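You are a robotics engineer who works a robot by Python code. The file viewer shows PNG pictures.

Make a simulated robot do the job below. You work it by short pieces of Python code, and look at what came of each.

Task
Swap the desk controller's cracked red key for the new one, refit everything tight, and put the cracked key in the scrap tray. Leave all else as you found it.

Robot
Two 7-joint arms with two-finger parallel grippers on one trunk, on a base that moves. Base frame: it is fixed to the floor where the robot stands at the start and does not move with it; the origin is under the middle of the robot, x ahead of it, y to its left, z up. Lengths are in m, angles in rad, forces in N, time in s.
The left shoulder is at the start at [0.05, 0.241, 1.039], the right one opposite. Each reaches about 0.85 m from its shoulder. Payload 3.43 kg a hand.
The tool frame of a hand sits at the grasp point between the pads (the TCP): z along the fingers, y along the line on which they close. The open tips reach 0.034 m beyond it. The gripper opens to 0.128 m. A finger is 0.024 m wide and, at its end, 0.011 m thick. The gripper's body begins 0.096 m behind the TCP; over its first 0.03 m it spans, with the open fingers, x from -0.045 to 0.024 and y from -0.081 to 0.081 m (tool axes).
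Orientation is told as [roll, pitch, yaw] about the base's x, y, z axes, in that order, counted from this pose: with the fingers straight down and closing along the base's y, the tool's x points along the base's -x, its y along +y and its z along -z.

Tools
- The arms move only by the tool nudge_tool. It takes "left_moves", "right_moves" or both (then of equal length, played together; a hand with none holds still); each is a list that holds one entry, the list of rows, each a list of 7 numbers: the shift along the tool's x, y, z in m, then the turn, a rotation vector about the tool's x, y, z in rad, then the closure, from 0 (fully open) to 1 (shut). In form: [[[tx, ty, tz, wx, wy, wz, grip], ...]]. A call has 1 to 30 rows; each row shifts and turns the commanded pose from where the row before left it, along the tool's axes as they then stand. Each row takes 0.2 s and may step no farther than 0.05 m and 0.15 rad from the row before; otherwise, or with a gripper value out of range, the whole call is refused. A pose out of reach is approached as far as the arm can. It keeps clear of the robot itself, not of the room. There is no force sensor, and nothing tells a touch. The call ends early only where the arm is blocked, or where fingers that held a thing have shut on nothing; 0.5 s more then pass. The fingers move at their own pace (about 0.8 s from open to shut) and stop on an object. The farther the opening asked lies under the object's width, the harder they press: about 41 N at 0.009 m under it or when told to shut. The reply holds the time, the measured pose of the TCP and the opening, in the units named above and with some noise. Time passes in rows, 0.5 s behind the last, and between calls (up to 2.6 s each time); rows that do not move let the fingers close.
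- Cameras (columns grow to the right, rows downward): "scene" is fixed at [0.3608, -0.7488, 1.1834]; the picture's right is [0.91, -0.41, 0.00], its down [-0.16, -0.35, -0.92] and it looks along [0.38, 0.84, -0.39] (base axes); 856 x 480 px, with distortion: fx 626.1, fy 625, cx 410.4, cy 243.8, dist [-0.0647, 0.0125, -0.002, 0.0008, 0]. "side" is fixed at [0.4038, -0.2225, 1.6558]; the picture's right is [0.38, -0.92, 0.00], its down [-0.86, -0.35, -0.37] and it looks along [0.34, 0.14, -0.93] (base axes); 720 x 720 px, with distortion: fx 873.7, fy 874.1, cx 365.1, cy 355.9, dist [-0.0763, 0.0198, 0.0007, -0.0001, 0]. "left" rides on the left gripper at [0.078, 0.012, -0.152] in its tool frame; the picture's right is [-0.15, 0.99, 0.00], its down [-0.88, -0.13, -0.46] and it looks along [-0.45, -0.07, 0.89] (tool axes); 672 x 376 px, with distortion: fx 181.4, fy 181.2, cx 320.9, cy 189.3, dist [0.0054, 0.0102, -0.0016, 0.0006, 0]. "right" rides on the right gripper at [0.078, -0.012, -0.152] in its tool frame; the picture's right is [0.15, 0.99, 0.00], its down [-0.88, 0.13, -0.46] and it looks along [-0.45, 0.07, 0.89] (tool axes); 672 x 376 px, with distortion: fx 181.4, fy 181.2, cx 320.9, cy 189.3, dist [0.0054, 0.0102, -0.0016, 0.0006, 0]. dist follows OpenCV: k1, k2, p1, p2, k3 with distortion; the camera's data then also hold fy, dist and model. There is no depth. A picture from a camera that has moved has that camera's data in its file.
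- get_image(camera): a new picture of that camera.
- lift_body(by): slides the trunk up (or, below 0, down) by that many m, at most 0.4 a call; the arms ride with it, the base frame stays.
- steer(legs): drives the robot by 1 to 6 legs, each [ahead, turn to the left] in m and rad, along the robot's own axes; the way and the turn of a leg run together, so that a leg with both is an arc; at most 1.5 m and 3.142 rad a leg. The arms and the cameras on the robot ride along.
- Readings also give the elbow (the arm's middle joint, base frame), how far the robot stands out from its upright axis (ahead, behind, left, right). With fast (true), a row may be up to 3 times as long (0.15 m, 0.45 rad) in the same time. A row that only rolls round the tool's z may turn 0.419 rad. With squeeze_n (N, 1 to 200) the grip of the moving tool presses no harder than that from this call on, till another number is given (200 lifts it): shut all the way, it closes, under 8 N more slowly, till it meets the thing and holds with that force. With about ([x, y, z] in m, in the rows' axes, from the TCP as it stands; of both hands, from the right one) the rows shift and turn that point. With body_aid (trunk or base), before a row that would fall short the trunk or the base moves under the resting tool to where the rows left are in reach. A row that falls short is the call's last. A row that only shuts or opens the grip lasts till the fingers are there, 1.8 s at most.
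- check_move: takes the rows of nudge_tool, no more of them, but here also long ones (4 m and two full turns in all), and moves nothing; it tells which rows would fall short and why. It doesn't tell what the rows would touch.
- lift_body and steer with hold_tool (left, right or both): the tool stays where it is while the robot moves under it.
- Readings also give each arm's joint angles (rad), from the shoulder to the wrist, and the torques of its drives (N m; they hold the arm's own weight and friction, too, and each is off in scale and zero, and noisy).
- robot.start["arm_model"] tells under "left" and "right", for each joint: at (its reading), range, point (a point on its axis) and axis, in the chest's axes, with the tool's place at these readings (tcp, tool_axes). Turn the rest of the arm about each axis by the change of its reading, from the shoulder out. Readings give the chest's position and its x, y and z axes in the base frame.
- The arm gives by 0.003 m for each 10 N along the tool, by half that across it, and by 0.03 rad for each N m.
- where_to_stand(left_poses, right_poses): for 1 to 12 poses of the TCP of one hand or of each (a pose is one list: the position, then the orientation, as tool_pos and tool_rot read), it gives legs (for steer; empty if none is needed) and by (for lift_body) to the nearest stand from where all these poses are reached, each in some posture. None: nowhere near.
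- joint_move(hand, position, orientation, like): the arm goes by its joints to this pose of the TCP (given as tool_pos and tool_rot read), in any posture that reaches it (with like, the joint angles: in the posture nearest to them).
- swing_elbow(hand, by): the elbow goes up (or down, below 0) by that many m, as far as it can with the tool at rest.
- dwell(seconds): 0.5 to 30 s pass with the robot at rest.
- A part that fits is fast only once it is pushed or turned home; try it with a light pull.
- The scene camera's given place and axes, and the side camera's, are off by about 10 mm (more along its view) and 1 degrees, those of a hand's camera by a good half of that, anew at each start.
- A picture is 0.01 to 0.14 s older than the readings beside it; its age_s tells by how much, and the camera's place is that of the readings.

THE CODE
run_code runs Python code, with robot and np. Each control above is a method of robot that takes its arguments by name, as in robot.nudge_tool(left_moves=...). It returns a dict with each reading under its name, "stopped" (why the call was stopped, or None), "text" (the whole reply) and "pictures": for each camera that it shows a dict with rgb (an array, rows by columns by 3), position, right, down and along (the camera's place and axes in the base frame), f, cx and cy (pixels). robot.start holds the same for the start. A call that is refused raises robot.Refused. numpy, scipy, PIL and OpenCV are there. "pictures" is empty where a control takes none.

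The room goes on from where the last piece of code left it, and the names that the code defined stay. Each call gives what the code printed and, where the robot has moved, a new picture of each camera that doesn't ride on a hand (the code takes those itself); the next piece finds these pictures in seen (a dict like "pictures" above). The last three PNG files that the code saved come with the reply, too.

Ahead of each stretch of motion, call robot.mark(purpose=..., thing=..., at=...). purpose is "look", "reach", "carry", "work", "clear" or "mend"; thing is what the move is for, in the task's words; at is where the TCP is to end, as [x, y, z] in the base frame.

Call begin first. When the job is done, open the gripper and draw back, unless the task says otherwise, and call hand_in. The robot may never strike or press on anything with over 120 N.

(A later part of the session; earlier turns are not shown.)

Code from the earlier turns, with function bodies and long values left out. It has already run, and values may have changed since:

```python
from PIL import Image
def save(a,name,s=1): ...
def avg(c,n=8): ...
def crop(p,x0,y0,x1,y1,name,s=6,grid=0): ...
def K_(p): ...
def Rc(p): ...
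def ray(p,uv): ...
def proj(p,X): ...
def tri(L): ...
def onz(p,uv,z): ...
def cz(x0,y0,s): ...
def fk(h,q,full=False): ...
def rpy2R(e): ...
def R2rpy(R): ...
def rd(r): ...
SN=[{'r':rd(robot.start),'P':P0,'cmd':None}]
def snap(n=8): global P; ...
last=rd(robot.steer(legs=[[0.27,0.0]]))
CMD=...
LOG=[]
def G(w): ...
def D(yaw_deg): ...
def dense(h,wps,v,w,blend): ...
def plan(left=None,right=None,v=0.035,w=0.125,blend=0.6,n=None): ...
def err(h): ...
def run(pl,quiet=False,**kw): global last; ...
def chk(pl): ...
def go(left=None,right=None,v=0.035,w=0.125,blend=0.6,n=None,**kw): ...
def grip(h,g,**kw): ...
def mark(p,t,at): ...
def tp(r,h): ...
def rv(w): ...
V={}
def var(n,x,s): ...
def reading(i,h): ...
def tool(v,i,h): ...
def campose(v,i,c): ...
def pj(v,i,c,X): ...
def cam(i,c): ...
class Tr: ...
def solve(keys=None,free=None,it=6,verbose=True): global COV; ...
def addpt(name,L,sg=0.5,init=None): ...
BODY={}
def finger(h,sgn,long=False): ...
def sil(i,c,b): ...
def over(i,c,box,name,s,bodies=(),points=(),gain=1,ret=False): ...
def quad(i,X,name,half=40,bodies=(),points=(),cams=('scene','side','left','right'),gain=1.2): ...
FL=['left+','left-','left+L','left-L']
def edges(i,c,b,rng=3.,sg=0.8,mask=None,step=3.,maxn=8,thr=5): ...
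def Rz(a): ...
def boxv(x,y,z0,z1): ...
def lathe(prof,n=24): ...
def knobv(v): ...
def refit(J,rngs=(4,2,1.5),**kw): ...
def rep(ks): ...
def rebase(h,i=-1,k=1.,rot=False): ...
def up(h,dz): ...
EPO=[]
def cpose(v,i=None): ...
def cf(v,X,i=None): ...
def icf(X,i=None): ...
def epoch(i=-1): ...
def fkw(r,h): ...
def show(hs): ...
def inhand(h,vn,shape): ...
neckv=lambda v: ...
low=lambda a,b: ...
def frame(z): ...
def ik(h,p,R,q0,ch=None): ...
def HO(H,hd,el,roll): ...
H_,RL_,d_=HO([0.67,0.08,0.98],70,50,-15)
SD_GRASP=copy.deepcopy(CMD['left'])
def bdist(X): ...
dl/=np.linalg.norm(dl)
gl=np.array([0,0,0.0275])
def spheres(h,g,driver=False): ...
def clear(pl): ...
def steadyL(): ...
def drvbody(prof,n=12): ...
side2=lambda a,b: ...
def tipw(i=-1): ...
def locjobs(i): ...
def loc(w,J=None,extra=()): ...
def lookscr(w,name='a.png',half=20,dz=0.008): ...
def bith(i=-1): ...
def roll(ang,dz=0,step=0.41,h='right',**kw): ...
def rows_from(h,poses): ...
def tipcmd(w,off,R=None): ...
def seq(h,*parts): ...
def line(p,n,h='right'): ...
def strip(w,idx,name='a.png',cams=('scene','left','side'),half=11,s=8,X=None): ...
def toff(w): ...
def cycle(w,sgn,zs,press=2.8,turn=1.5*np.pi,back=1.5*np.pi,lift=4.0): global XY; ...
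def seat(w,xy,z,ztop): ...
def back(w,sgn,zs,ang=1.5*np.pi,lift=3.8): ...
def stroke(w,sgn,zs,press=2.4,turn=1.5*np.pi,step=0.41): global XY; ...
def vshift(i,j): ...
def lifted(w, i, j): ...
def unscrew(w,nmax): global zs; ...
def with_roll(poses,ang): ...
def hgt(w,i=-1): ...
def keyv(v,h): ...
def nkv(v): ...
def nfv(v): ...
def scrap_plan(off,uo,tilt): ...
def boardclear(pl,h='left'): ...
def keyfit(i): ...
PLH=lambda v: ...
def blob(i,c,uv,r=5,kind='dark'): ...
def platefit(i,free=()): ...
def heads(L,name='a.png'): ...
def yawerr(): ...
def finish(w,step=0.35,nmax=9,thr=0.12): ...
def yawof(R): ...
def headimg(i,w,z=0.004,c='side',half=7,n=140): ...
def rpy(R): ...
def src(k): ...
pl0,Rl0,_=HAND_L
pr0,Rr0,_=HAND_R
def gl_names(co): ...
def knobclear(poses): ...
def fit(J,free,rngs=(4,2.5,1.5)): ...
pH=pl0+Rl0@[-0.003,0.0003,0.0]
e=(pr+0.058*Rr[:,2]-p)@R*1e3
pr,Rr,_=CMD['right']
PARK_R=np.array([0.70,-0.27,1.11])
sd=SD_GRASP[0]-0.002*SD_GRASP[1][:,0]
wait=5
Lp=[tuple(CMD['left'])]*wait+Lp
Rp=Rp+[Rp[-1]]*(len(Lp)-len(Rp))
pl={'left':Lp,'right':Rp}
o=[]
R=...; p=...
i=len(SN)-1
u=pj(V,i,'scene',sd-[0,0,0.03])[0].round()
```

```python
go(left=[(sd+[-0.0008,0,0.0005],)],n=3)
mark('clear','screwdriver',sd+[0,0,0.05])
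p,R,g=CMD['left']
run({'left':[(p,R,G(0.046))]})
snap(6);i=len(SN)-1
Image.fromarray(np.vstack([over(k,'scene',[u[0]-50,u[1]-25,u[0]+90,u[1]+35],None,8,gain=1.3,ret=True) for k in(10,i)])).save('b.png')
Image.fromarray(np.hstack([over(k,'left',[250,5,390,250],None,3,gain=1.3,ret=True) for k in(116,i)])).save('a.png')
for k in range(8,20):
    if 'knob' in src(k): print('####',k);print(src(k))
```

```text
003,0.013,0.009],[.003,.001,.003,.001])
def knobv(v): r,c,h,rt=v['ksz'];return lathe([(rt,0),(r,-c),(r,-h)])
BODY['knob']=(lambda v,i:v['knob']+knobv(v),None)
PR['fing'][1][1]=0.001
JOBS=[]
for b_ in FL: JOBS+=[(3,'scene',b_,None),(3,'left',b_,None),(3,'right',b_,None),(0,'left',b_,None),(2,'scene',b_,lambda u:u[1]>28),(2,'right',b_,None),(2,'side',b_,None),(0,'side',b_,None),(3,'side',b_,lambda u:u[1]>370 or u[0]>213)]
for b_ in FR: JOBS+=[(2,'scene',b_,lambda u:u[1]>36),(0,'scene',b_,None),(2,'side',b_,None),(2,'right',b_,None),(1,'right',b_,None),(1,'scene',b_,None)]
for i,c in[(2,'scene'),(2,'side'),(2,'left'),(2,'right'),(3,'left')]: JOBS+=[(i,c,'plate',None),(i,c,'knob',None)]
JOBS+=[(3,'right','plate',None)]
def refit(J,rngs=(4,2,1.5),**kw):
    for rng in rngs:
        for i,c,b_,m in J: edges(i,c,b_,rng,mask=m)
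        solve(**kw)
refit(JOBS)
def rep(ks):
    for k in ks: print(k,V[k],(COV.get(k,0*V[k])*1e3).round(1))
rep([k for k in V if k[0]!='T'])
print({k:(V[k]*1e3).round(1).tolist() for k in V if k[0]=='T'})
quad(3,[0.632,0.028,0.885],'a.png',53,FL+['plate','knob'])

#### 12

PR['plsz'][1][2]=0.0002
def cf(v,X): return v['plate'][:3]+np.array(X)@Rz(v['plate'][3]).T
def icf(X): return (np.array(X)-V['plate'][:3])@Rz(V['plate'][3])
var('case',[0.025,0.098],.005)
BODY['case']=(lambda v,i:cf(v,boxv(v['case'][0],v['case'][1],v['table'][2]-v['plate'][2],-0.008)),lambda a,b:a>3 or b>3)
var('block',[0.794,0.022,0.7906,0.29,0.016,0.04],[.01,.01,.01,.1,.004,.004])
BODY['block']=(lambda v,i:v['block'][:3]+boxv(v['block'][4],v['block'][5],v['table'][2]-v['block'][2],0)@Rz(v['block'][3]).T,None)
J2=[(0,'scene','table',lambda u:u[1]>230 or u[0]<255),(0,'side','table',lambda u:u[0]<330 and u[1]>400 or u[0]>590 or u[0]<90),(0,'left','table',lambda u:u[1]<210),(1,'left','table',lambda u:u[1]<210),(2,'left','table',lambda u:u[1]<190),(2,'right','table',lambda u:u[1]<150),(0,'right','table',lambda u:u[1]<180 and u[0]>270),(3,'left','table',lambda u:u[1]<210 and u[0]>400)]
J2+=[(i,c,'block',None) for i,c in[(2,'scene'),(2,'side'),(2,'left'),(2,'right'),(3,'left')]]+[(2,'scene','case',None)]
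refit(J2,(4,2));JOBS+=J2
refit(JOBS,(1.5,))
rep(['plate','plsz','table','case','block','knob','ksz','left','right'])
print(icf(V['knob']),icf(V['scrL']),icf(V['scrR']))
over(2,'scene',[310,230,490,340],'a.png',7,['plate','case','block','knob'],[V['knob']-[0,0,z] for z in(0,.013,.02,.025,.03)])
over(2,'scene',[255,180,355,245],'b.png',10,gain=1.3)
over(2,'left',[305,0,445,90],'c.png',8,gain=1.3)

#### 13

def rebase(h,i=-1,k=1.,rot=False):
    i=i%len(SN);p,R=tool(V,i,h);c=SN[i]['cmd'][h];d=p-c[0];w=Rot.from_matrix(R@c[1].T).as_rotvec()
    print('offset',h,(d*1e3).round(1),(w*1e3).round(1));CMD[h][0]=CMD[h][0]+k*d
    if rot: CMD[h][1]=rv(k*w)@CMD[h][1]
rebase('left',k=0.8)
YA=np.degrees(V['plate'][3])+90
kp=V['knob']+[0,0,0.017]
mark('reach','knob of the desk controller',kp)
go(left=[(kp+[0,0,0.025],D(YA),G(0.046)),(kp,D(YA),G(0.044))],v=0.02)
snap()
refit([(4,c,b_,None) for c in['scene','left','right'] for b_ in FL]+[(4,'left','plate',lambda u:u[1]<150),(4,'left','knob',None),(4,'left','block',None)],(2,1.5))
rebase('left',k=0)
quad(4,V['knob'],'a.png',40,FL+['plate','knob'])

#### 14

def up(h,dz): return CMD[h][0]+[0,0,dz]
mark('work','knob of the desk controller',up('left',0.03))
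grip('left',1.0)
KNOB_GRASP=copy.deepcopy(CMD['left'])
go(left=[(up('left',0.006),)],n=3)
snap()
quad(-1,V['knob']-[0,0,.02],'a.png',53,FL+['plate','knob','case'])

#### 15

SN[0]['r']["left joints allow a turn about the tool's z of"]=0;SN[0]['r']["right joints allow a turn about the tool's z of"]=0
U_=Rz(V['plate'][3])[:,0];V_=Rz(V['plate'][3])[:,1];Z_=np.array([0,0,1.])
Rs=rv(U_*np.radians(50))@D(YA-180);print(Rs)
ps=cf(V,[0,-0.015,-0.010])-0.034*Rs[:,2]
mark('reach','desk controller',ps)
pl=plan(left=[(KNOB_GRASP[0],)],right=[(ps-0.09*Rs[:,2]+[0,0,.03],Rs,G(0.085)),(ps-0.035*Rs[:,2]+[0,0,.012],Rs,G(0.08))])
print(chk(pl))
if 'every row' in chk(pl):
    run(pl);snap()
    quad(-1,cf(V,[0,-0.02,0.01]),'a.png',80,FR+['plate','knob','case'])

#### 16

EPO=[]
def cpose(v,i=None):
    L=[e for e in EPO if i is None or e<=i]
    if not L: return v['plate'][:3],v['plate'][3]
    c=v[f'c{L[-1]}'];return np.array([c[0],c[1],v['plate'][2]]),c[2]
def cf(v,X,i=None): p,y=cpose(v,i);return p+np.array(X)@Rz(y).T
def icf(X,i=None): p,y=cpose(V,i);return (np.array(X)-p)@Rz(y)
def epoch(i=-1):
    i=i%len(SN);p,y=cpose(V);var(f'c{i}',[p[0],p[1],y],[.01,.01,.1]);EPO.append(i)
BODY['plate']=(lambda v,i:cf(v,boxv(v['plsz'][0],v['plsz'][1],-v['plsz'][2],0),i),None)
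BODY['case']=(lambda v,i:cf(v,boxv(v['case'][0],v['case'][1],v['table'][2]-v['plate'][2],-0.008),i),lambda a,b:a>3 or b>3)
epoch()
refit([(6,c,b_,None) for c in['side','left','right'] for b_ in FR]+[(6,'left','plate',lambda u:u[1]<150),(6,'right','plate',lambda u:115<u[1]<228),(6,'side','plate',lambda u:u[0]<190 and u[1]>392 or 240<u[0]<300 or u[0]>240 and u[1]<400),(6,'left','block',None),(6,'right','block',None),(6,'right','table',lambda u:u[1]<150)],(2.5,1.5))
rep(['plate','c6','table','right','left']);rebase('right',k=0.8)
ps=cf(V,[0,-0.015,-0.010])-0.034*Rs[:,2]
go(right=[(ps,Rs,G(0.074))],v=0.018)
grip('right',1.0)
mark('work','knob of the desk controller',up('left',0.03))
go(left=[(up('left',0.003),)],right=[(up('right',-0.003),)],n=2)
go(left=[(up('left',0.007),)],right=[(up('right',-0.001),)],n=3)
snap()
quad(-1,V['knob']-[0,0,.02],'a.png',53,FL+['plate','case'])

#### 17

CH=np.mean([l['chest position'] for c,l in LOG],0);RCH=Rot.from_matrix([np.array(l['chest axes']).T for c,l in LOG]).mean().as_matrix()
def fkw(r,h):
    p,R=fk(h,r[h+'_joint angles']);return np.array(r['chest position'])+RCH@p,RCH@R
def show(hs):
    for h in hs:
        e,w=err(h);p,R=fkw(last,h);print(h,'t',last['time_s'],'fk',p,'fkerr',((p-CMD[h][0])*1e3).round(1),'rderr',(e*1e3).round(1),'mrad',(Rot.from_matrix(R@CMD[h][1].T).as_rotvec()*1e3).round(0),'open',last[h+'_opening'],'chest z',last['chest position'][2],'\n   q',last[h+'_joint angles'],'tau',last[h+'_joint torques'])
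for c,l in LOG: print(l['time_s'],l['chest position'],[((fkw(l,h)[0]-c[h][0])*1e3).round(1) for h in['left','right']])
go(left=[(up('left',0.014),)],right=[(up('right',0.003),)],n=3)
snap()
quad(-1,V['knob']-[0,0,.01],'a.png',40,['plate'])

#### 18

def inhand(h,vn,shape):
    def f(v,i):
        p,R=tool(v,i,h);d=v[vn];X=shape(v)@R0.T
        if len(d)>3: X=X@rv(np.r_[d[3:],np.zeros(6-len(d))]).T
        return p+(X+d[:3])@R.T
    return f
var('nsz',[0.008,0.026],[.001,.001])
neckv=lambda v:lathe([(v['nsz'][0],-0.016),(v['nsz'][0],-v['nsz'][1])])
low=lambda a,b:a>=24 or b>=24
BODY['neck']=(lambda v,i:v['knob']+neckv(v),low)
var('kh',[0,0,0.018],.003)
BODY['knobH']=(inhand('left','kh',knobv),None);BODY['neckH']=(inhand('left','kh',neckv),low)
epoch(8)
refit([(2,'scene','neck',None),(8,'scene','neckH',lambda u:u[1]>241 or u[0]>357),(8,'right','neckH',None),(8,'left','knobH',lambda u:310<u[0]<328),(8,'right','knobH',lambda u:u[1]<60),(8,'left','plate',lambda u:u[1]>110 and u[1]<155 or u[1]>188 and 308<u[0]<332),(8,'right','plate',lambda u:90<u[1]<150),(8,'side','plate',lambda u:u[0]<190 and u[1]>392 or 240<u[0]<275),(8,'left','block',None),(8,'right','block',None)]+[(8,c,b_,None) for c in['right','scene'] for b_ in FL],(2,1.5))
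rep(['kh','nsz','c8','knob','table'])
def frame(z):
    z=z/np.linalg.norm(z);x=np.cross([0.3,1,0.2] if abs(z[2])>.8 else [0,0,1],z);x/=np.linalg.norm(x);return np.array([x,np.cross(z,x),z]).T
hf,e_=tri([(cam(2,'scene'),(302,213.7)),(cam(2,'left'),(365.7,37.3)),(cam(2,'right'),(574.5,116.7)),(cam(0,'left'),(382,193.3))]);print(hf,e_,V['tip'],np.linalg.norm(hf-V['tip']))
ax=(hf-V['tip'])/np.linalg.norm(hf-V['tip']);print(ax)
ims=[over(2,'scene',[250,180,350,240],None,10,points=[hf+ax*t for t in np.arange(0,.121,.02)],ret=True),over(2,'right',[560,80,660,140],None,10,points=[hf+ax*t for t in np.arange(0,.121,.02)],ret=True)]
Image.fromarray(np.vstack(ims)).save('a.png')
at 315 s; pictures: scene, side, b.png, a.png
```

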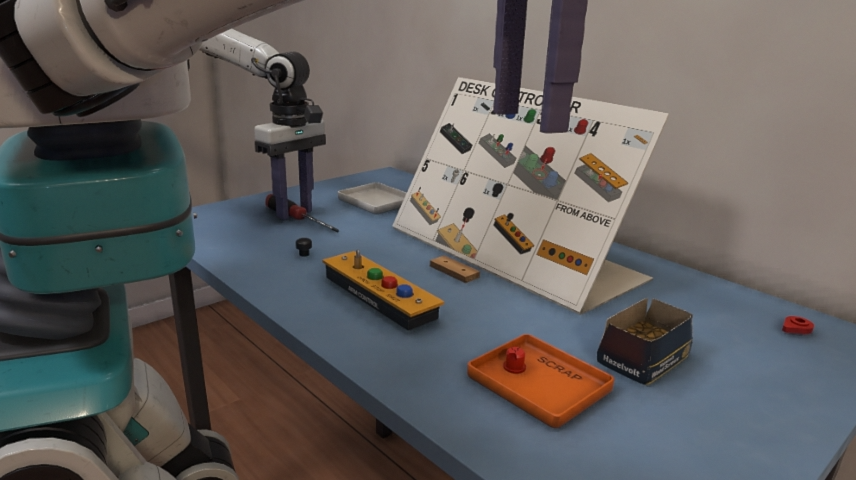

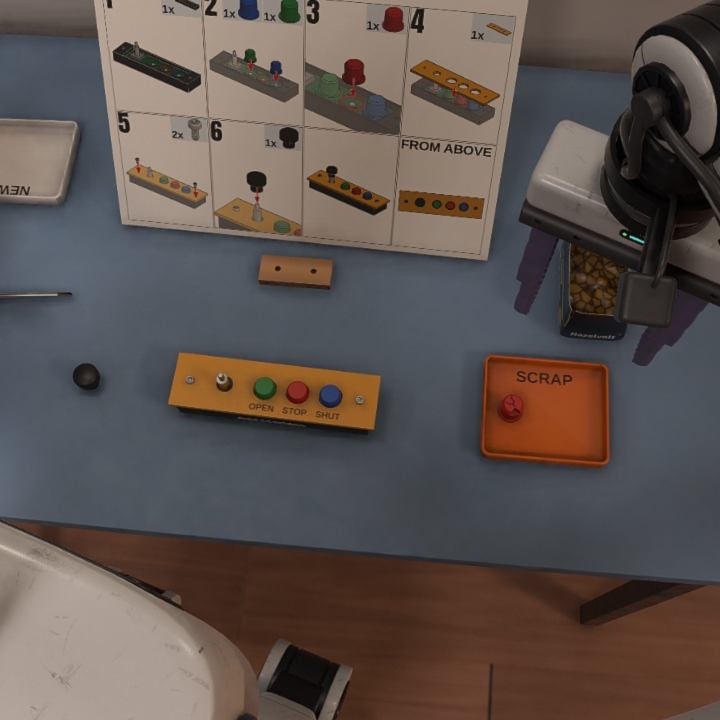

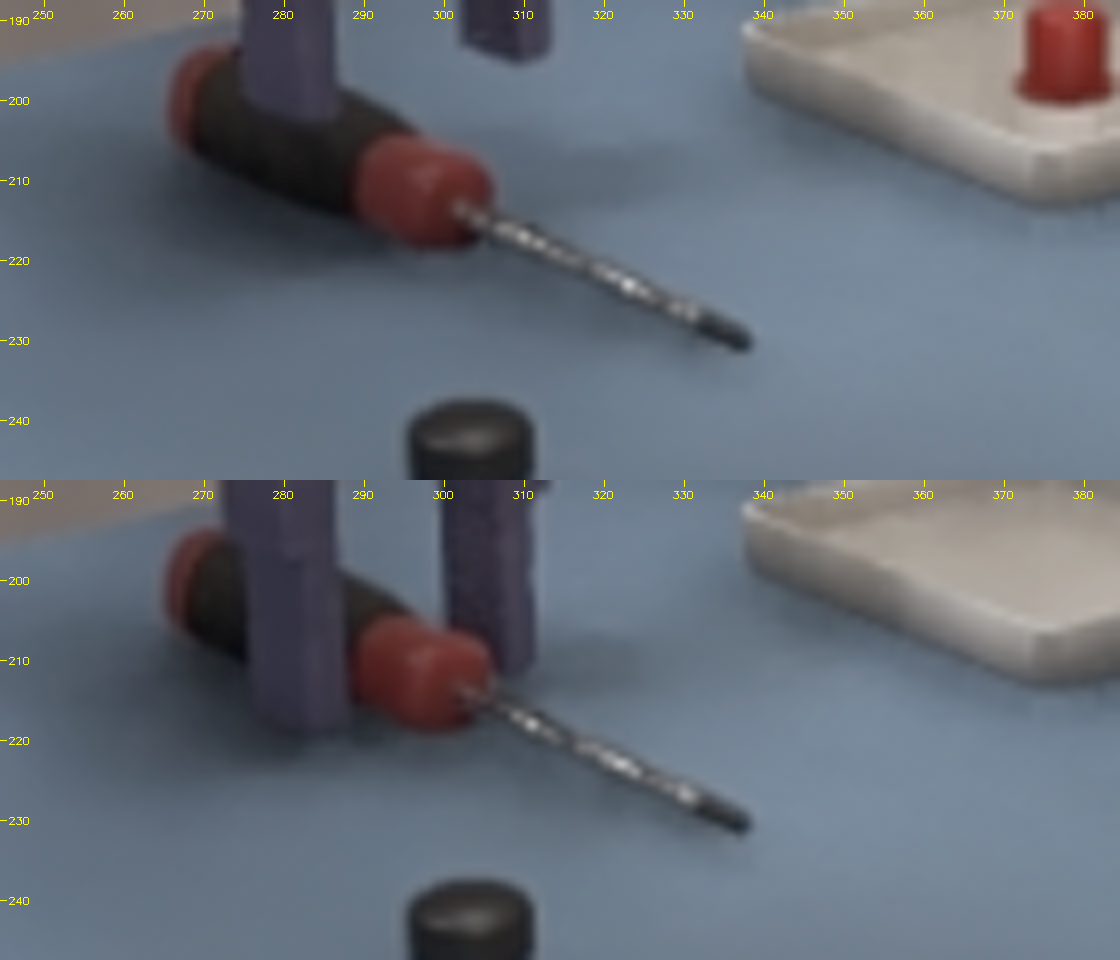

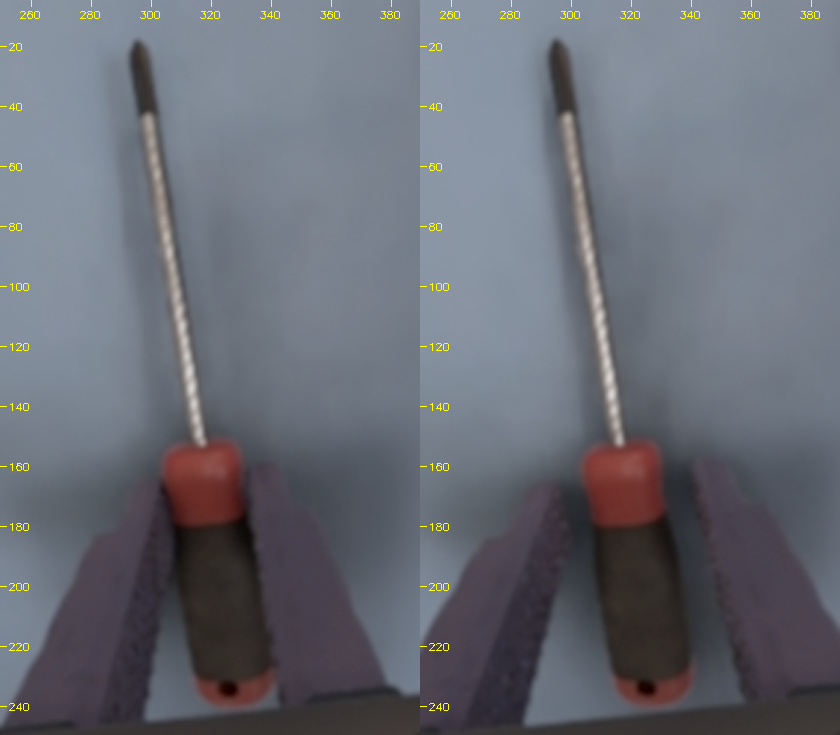

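```python
var('knobT',[0.594,0.174,0.807],[.003,.003,.001])
BODY['knobT']=(lambda v,i:v['knobT']+knobv(v),None);BODY['neckT']=(lambda v,i:v['knobT']+neckv(v),low)
i=117
if i not in EPO: epoch()
fit([(i,c,'knobT',None) for c in('scene','side')]+[(i,'scene','neckT',None)]+[(i,c,'plate',None) for c in('scene','side')],['knobT','c117'],(2.5,1.5))
print(V['knobT'],V['c117'],V['ksz'],V['nsz'],V['kh'],icf(V['knob'],2))
quad(i,V['knobT']-[0,0,.01],'a.png',20,['knobT','neckT'],cams=('scene','side'))
quad(i,cf(V,[0,.052,.015]),'b.png',16,[],[cf(V,[0,.052,z]) for z in(0.017,.027)],cams=('scene','side'))
over(i,'side',[215,110,310,240],'c.png',7,gain=1.3)
```

```text
[0.5942 0.1747 0.8066] [ 0.6505 -0.0191  0.2523] [0.0128 0.0032 0.0131 0.0095] [0.0079 0.0262] [ 0.0015 -0.      0.0175] [-0.      0.052   0.0433]
at 315 s; pictures: a.png, b.png, c.png
```

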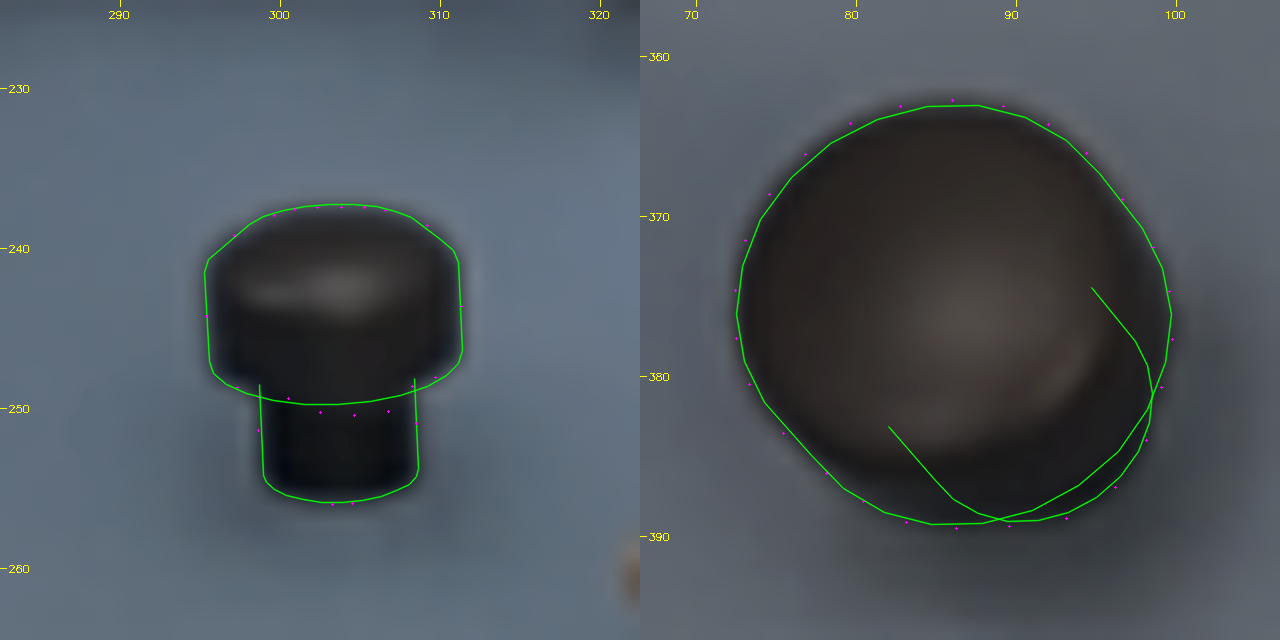

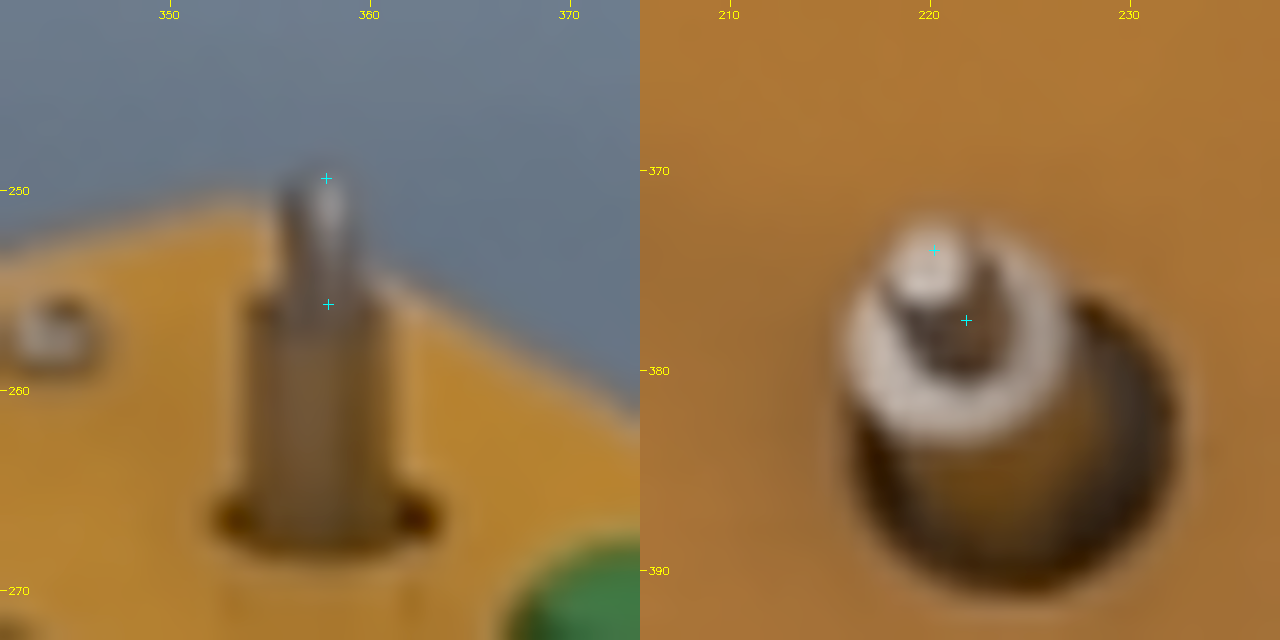

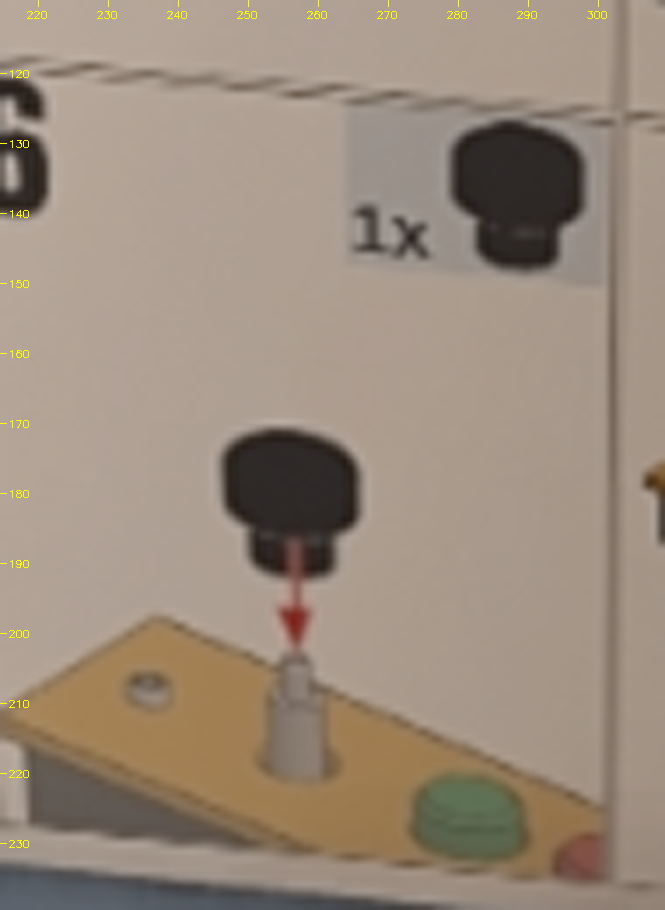

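```python
kp=V['knobT']+[0,0,0.017]
mark('reach','knob of the desk controller',kp)
go(left=[(up('left',0.045),),(kp+[0,0.01,0.05],D(106.7),G(0.046)),(kp+[0,0,0.024],D(106.7),G(0.046),0.02)])
snap(6);i=len(SN)-1
LJ=lambda i:[(i,'scene',b_,None) for b_ in FL]+[(i,'left','plate',None),(i,'left','block',None),(i,'left','table',lambda u:u[1]<200 and u[0]<250),(i,'left','knobT',None)]
fit(LJ(i),[f'Tleft{i}'],(2,1.5))
p,R=tool(V,i,'left');print('knob in tool',((V['knobT']-p)@R*1e3).round(1));rebase('left',k=0)
quad(i,V['knobT'],'a.png',40,FL+['knobT'])
```

```text
left t 316.9 fk [0.5945 0.1744 0.848 ] fkerr [ 0.3 -0.3  0.4] rderr [-0.9  0.3 -1.4] mrad [-3.  3.  5.] open 0.0461 chest z 1.16 
   q [1.599, 0.841, -1.895, 2.267, -1.751, 1.325, 0.168] tau [8.76, 1.0, 5.18, 0.24, -0.24, -0.15, 0.13]
snap 118
knob in tool [-0.4 -1.1 40.5]
offset left [-0.8 -0.6 -0.5] [-3.4  3.4  3.8]
at 317 s; pictures: scene, side, a.png
```

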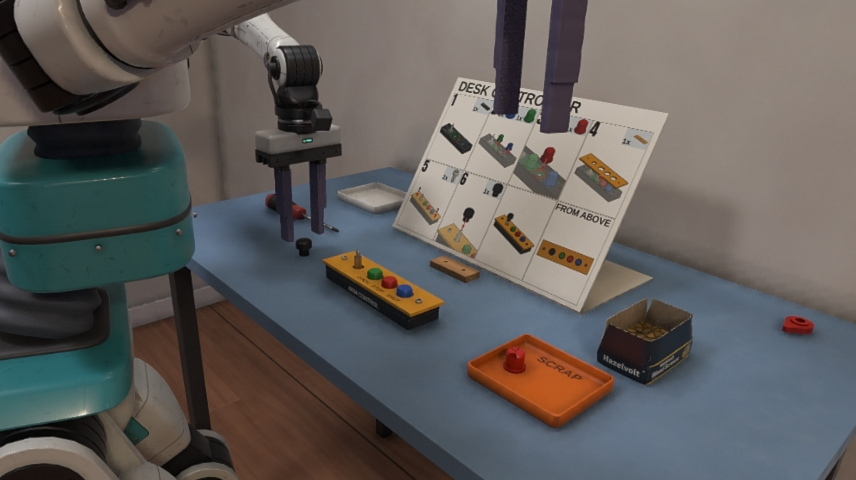

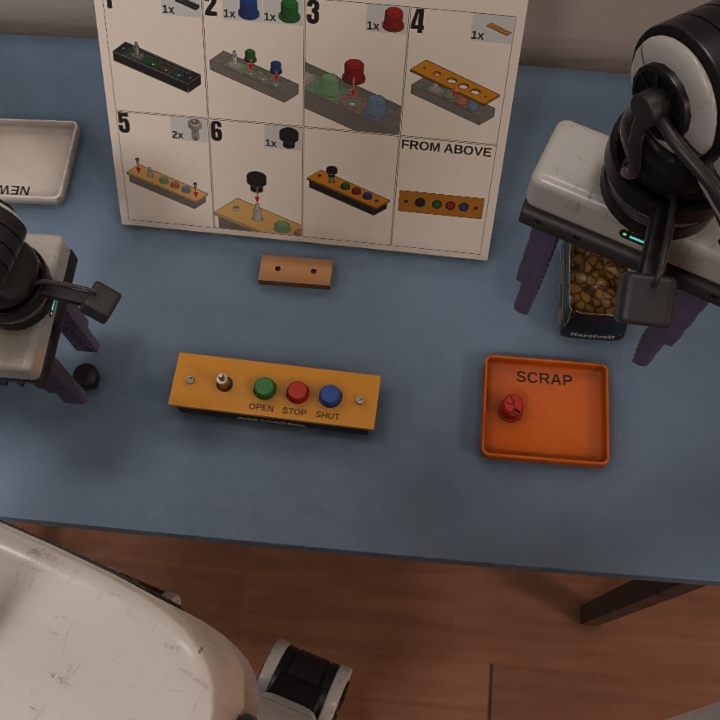

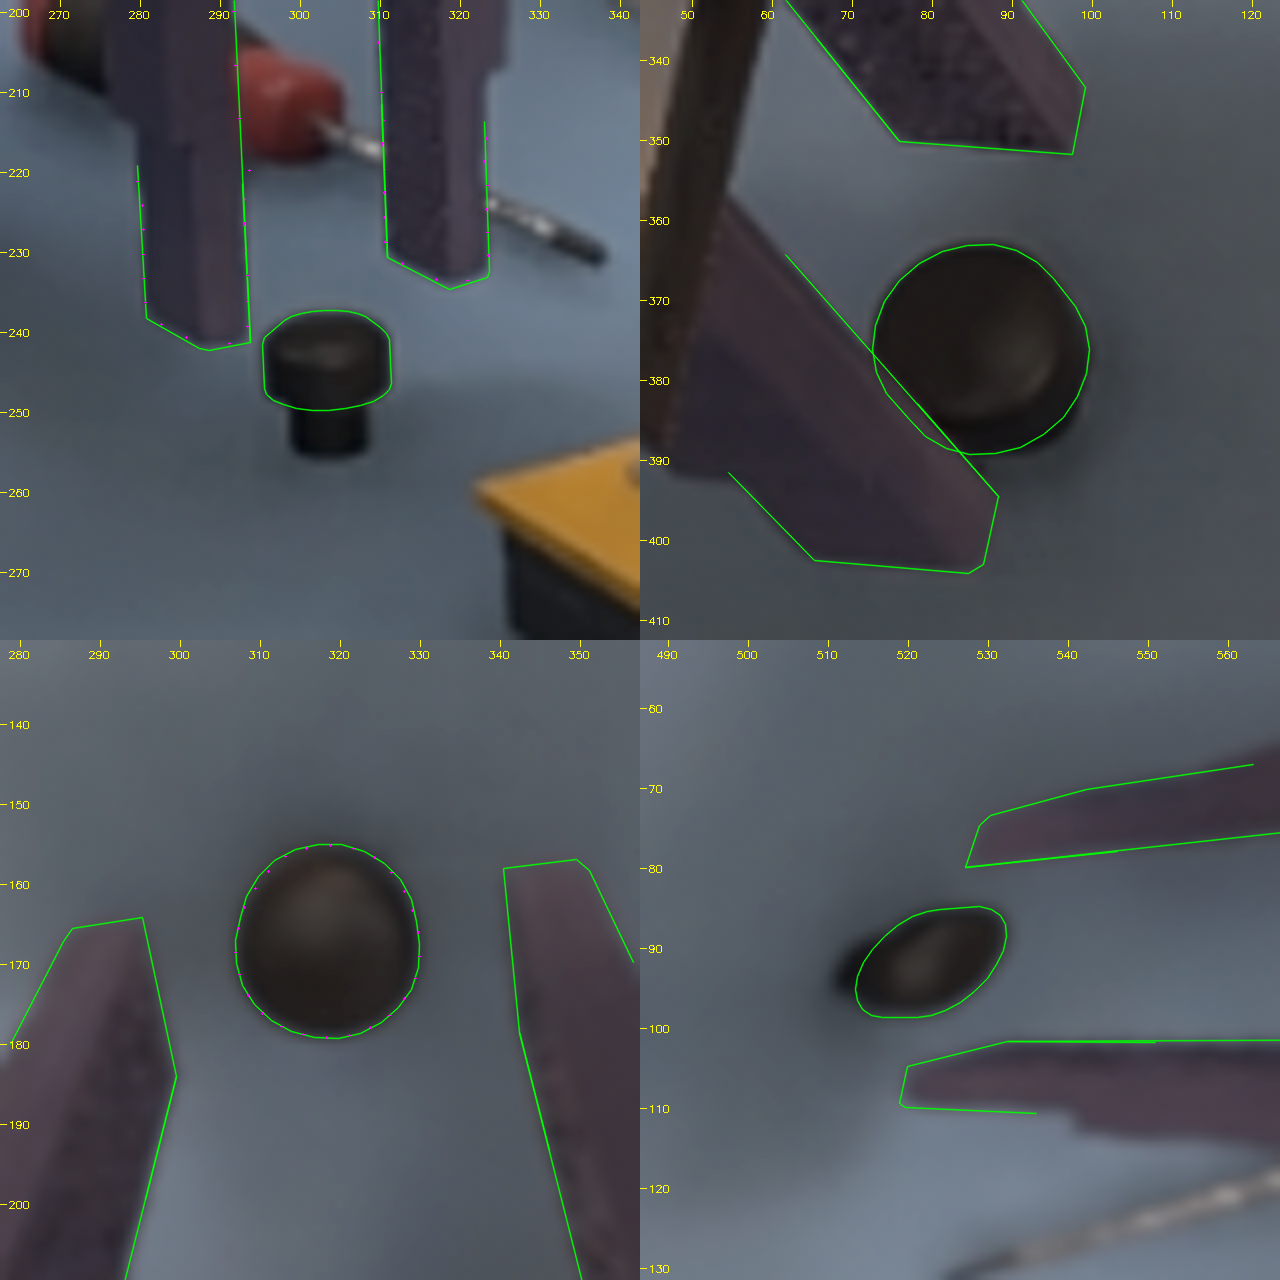

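```python
go(left=[(kp+[0.0006,0.0003,0],D(106.7),G(0.040))],n=3)
grip('left',1.0)
assert 0.022<last['left_opening']<0.028
var('stem',[-0.0005,0.0522,0.017,0.0053],[.001,.001,.001,.0005])
BODY['stem']=(lambda v,i:cf(v,lathe([(v['stem'][3],0.003),(v['stem'][3],0.015)],12)+[v['stem'][0],v['stem'][1],0],i),side2)
YK=106.7+np.degrees(cpose(V)[1]-V['plate'][3]);print(YK)
ks=cf(V,[-0.0005,0.0522,0.0433+0.017])
mark('carry','knob of the desk controller',ks)
go(left=[(kp+[0,0,0.04],),(kp+[0.008,-0.03,0.075],),(ks+[0,0,0.03],D(YK)),(ks+[0,0,0.0155],None,None,0.012)])
snap(8);i=len(SN)-1
quad(i,cf(V,[0,.052,.033]),'a.png',26,FL+['knobH','neckH','stem'])
```

```text
left t 318.1 fk [0.5949 0.1739 0.8237] fkerr [ 0.1 -1.2  0.1] rderr [ 0.2 -1.5 -0.8] mrad [-3.  4.  5.] open 0.039 chest z 1.1599 
   q [1.543, 0.826, -1.923, 2.238, -1.819, 1.29, 0.173] tau [9.54, 0.86, 5.12, 0.92, -0.18, -0.01, 0.17]
left t 318.7 fk [0.5949 0.1739 0.8237] fkerr [ 0.1 -1.2  0.1] rderr [ 0.2 -1.5 -0.7] mrad [-3.  4.  5.] open 0.0247 chest z 1.1599 
   q [1.543, 0.826, -1.923, 2.238, -1.819, 1.29, 0.173] tau [8.96, 1.06, 5.23, 0.84, -0.2, -0.04, 0.17]
104.5582530511567
left t 321.0 fk [0.6363 0.0317 0.8892] fkerr [-0.6  0.4  2.2] rderr [-0.2 -0.1  1.3] mrad [2. 1. 2.] open 0.0247 chest z 1.159 
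   q [1.639, 0.339, -1.751, 1.916, -1.562, 1.403, 0.253] tau [11.52, 1.22, 6.14, -0.52, -0.29, -0.12, 0.21]
snap 119
at 321 s; pictures: scene, side, a.png
```

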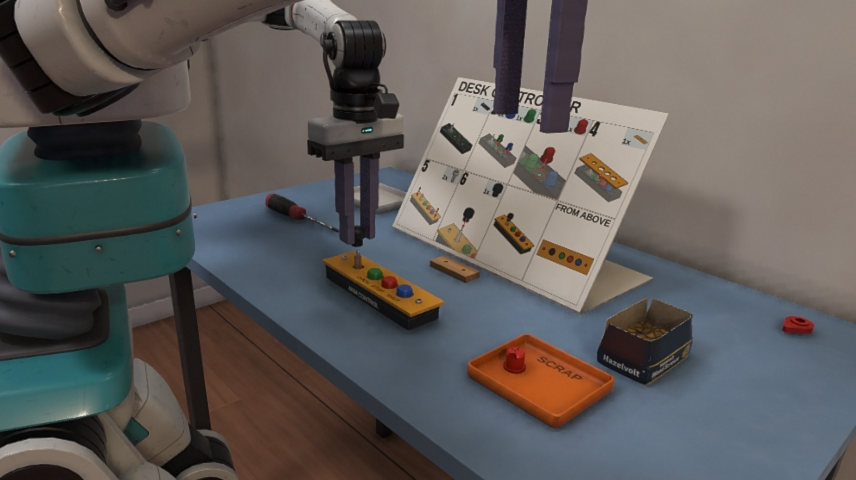

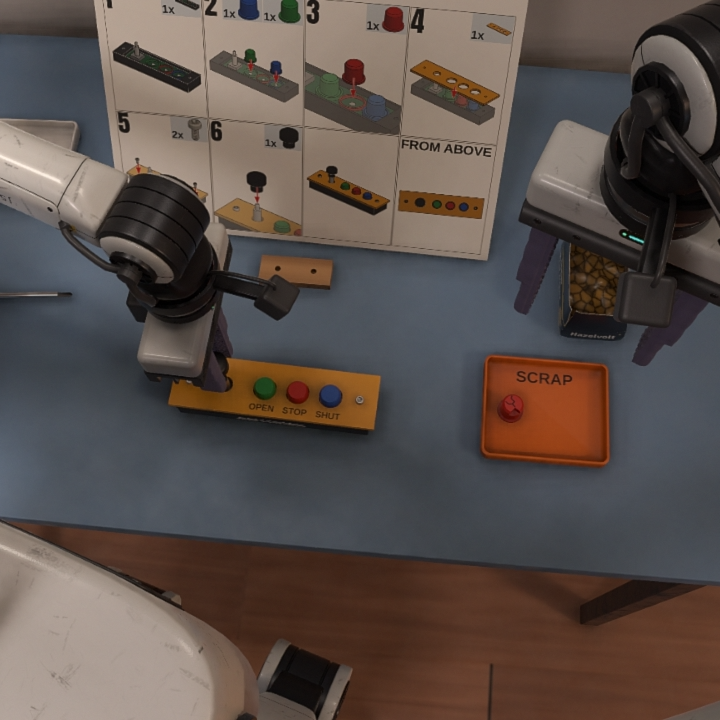

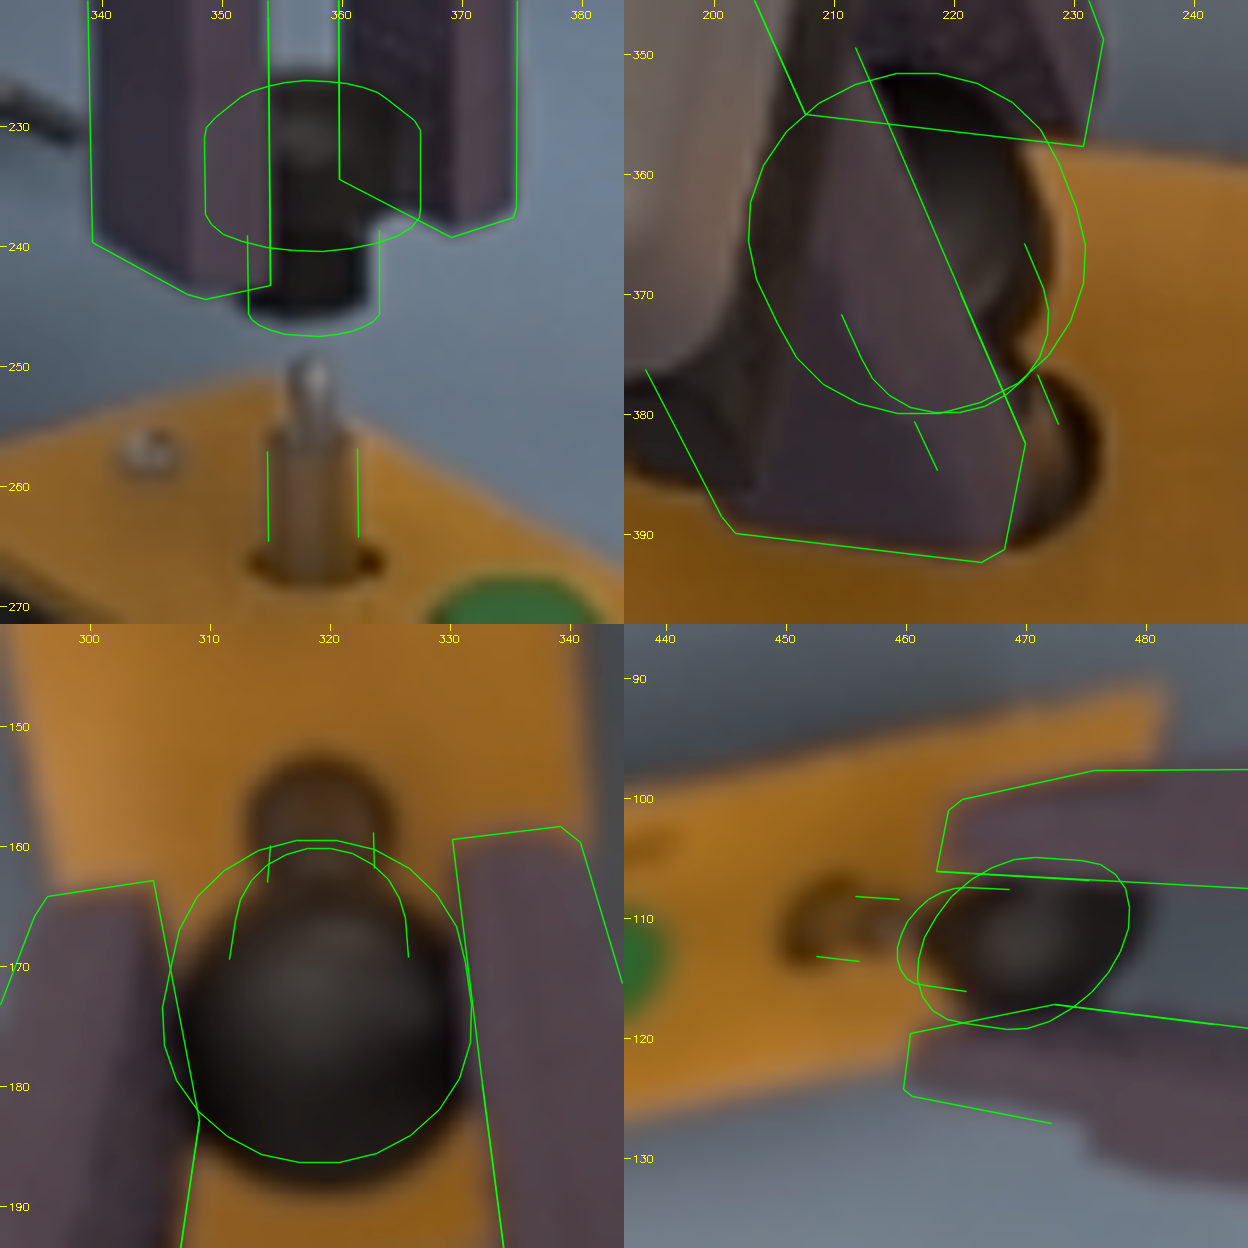

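```python
var('kh2',[-0.0015,0,0.0165,0,0],[.002,.0005,.001,.01,.02])
BODY['knobH']=(inhand('left','kh2',knobv),None);BODY['neckH']=(inhand('left','kh2',neckv),low)
# stem: shoulder ring in the side picture, sides in the scene picture
BODY['stemtop']=(lambda v,i:cf(v,lathe([(v['stem'][3],v['stem'][2]),(v['stem'][3],v['stem'][2]-1e-4)])+[v['stem'][0],v['stem'][1],0],i),None)
fit([(117,'scene','stem',None),(117,'side','stemtop',lambda u:u[1]>374),(118,'scene','stem',None),(118,'side','stemtop',lambda u:u[1]>374)],['stem'],(1.5,1))
print(V['stem'])
def kfit(i,extra=()):
    J=[(i,'scene',b_,None) for b_ in FL]+[(i,'left','plate',lambda u:u[1]<155),(i,'left','block',None),(i,'left','knobH',lambda u:309<u[0]<329),(i,'scene','neckH',lambda u:u[0]>355),(i,'side','knobH',lambda u:u[0]>225 and u[1]>358 and u[1]<374),(i,'right','plate',lambda u:u[0]<455),(i,'right','block',None),(i,'right','knobH',lambda u:107<u[1]<116 and u[0]>470)]+[(i,'right',b_,None) for b_ in FL]+[(i,'side',b_,lambda u:u[0]>226 and u[1]<365 or u[1]>389) for b_ in FL]
    fit(J,[f'Tleft{i}',f'Tright{i}',*extra],(2,1.5))
    p,R=tool(V,i,'left');d=V['kh2'];Rk=rv([d[3],d[4],0])
    top=icf(p+R@d[:3]);bot=icf(p+R@(d[:3]+Rk@[0,0,0.0262]));s=np.r_[V['stem'][:2],0]
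    print('top-stem',((top-s)*1e3).round(1),'bottom-stem',((bot-s)*1e3).round(1),'cmd',((icf(CMD['left'][0])-s)*1e3).round(1),'tcp',((icf(p)-s)*1e3).round(1));return (bot-s)*1e3
e=kfit(119,['kh2']);print(V['kh2'])
quad(119,cf(V,[0,.052,.033]),'a.png',26,FL+['knobH','neckH','stem'])
quad(117,cf(V,[0,.052,.015]),'b.png',16,['stem','stemtop'],[cf(V,[*V['stem'][:2],.0265])],cams=('scene','side'))
```

```text
[-0.0008  0.0523  0.0169  0.0055]
top-stem [-0.1  1.3 61.1] bottom-stem [-0.1  1.3 34.9] cmd [ 0.3 -0.1 75.8] tcp [-0.   0.1 77.7]
[-0.0012  0.      0.0166  0.0003  0.0018]
at 321 s; pictures: a.png, b.png
```

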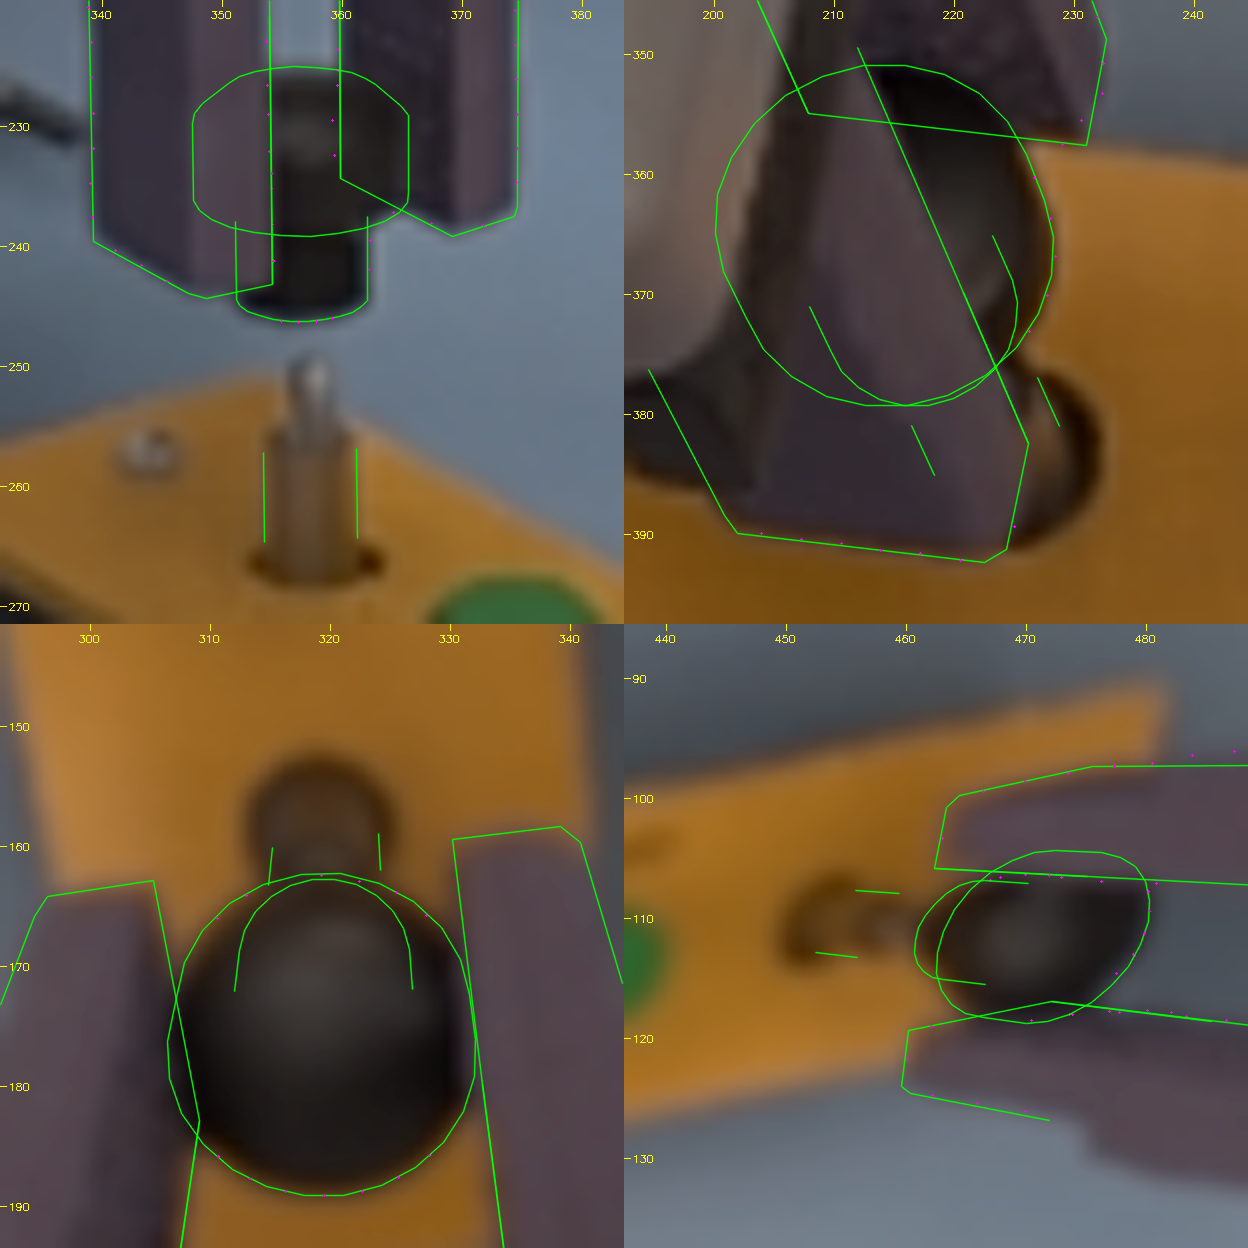

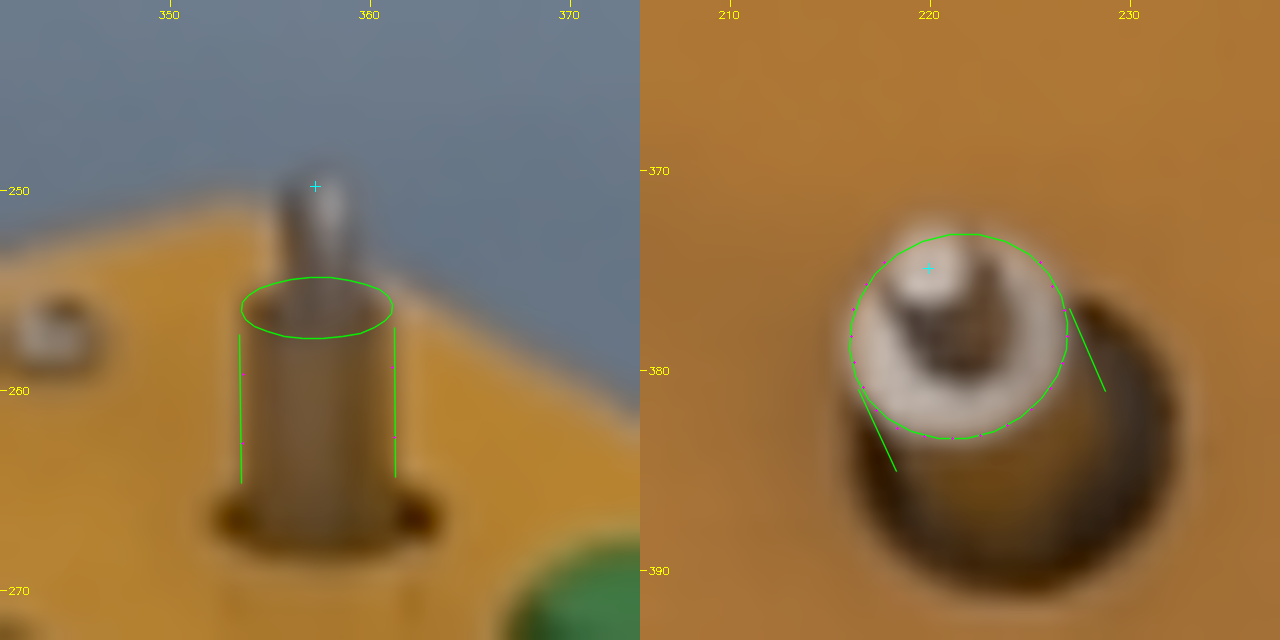

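```python
U_=Rz(cpose(V)[1])[:,0];V_2=Rz(cpose(V)[1])[:,1]
go(left=[(up('left',-0.007)-V_2*0.0012+U_*0.0001,)],n=3)
snap(8);e=kfit(len(SN)-1)
quad(-1,cf(V,[0,.052,.028]),'a.png',26,['knobH','neckH','stem'])
```

```text
left t 322.1 fk [0.638  0.0301 0.8817] fkerr [0.7 0.  1.6] rderr [-0.3 -1.3  1.6] mrad [2. 1. 2.] open 0.0247 chest z 1.159 
   q [1.625, 0.332, -1.761, 1.904, -1.578, 1.393, 0.251] tau [11.86, 0.68, 6.38, 0.16, -0.25, -0.09, 0.21]
snap 120
top-stem [ 0.5 -0.6 53.4] bottom-stem [ 0.5 -0.6 27.2] cmd [ 0.4 -1.3 68.8] tcp [ 0.6 -1.8 70. ]
at 322 s; pictures: scene, side, a.png
```

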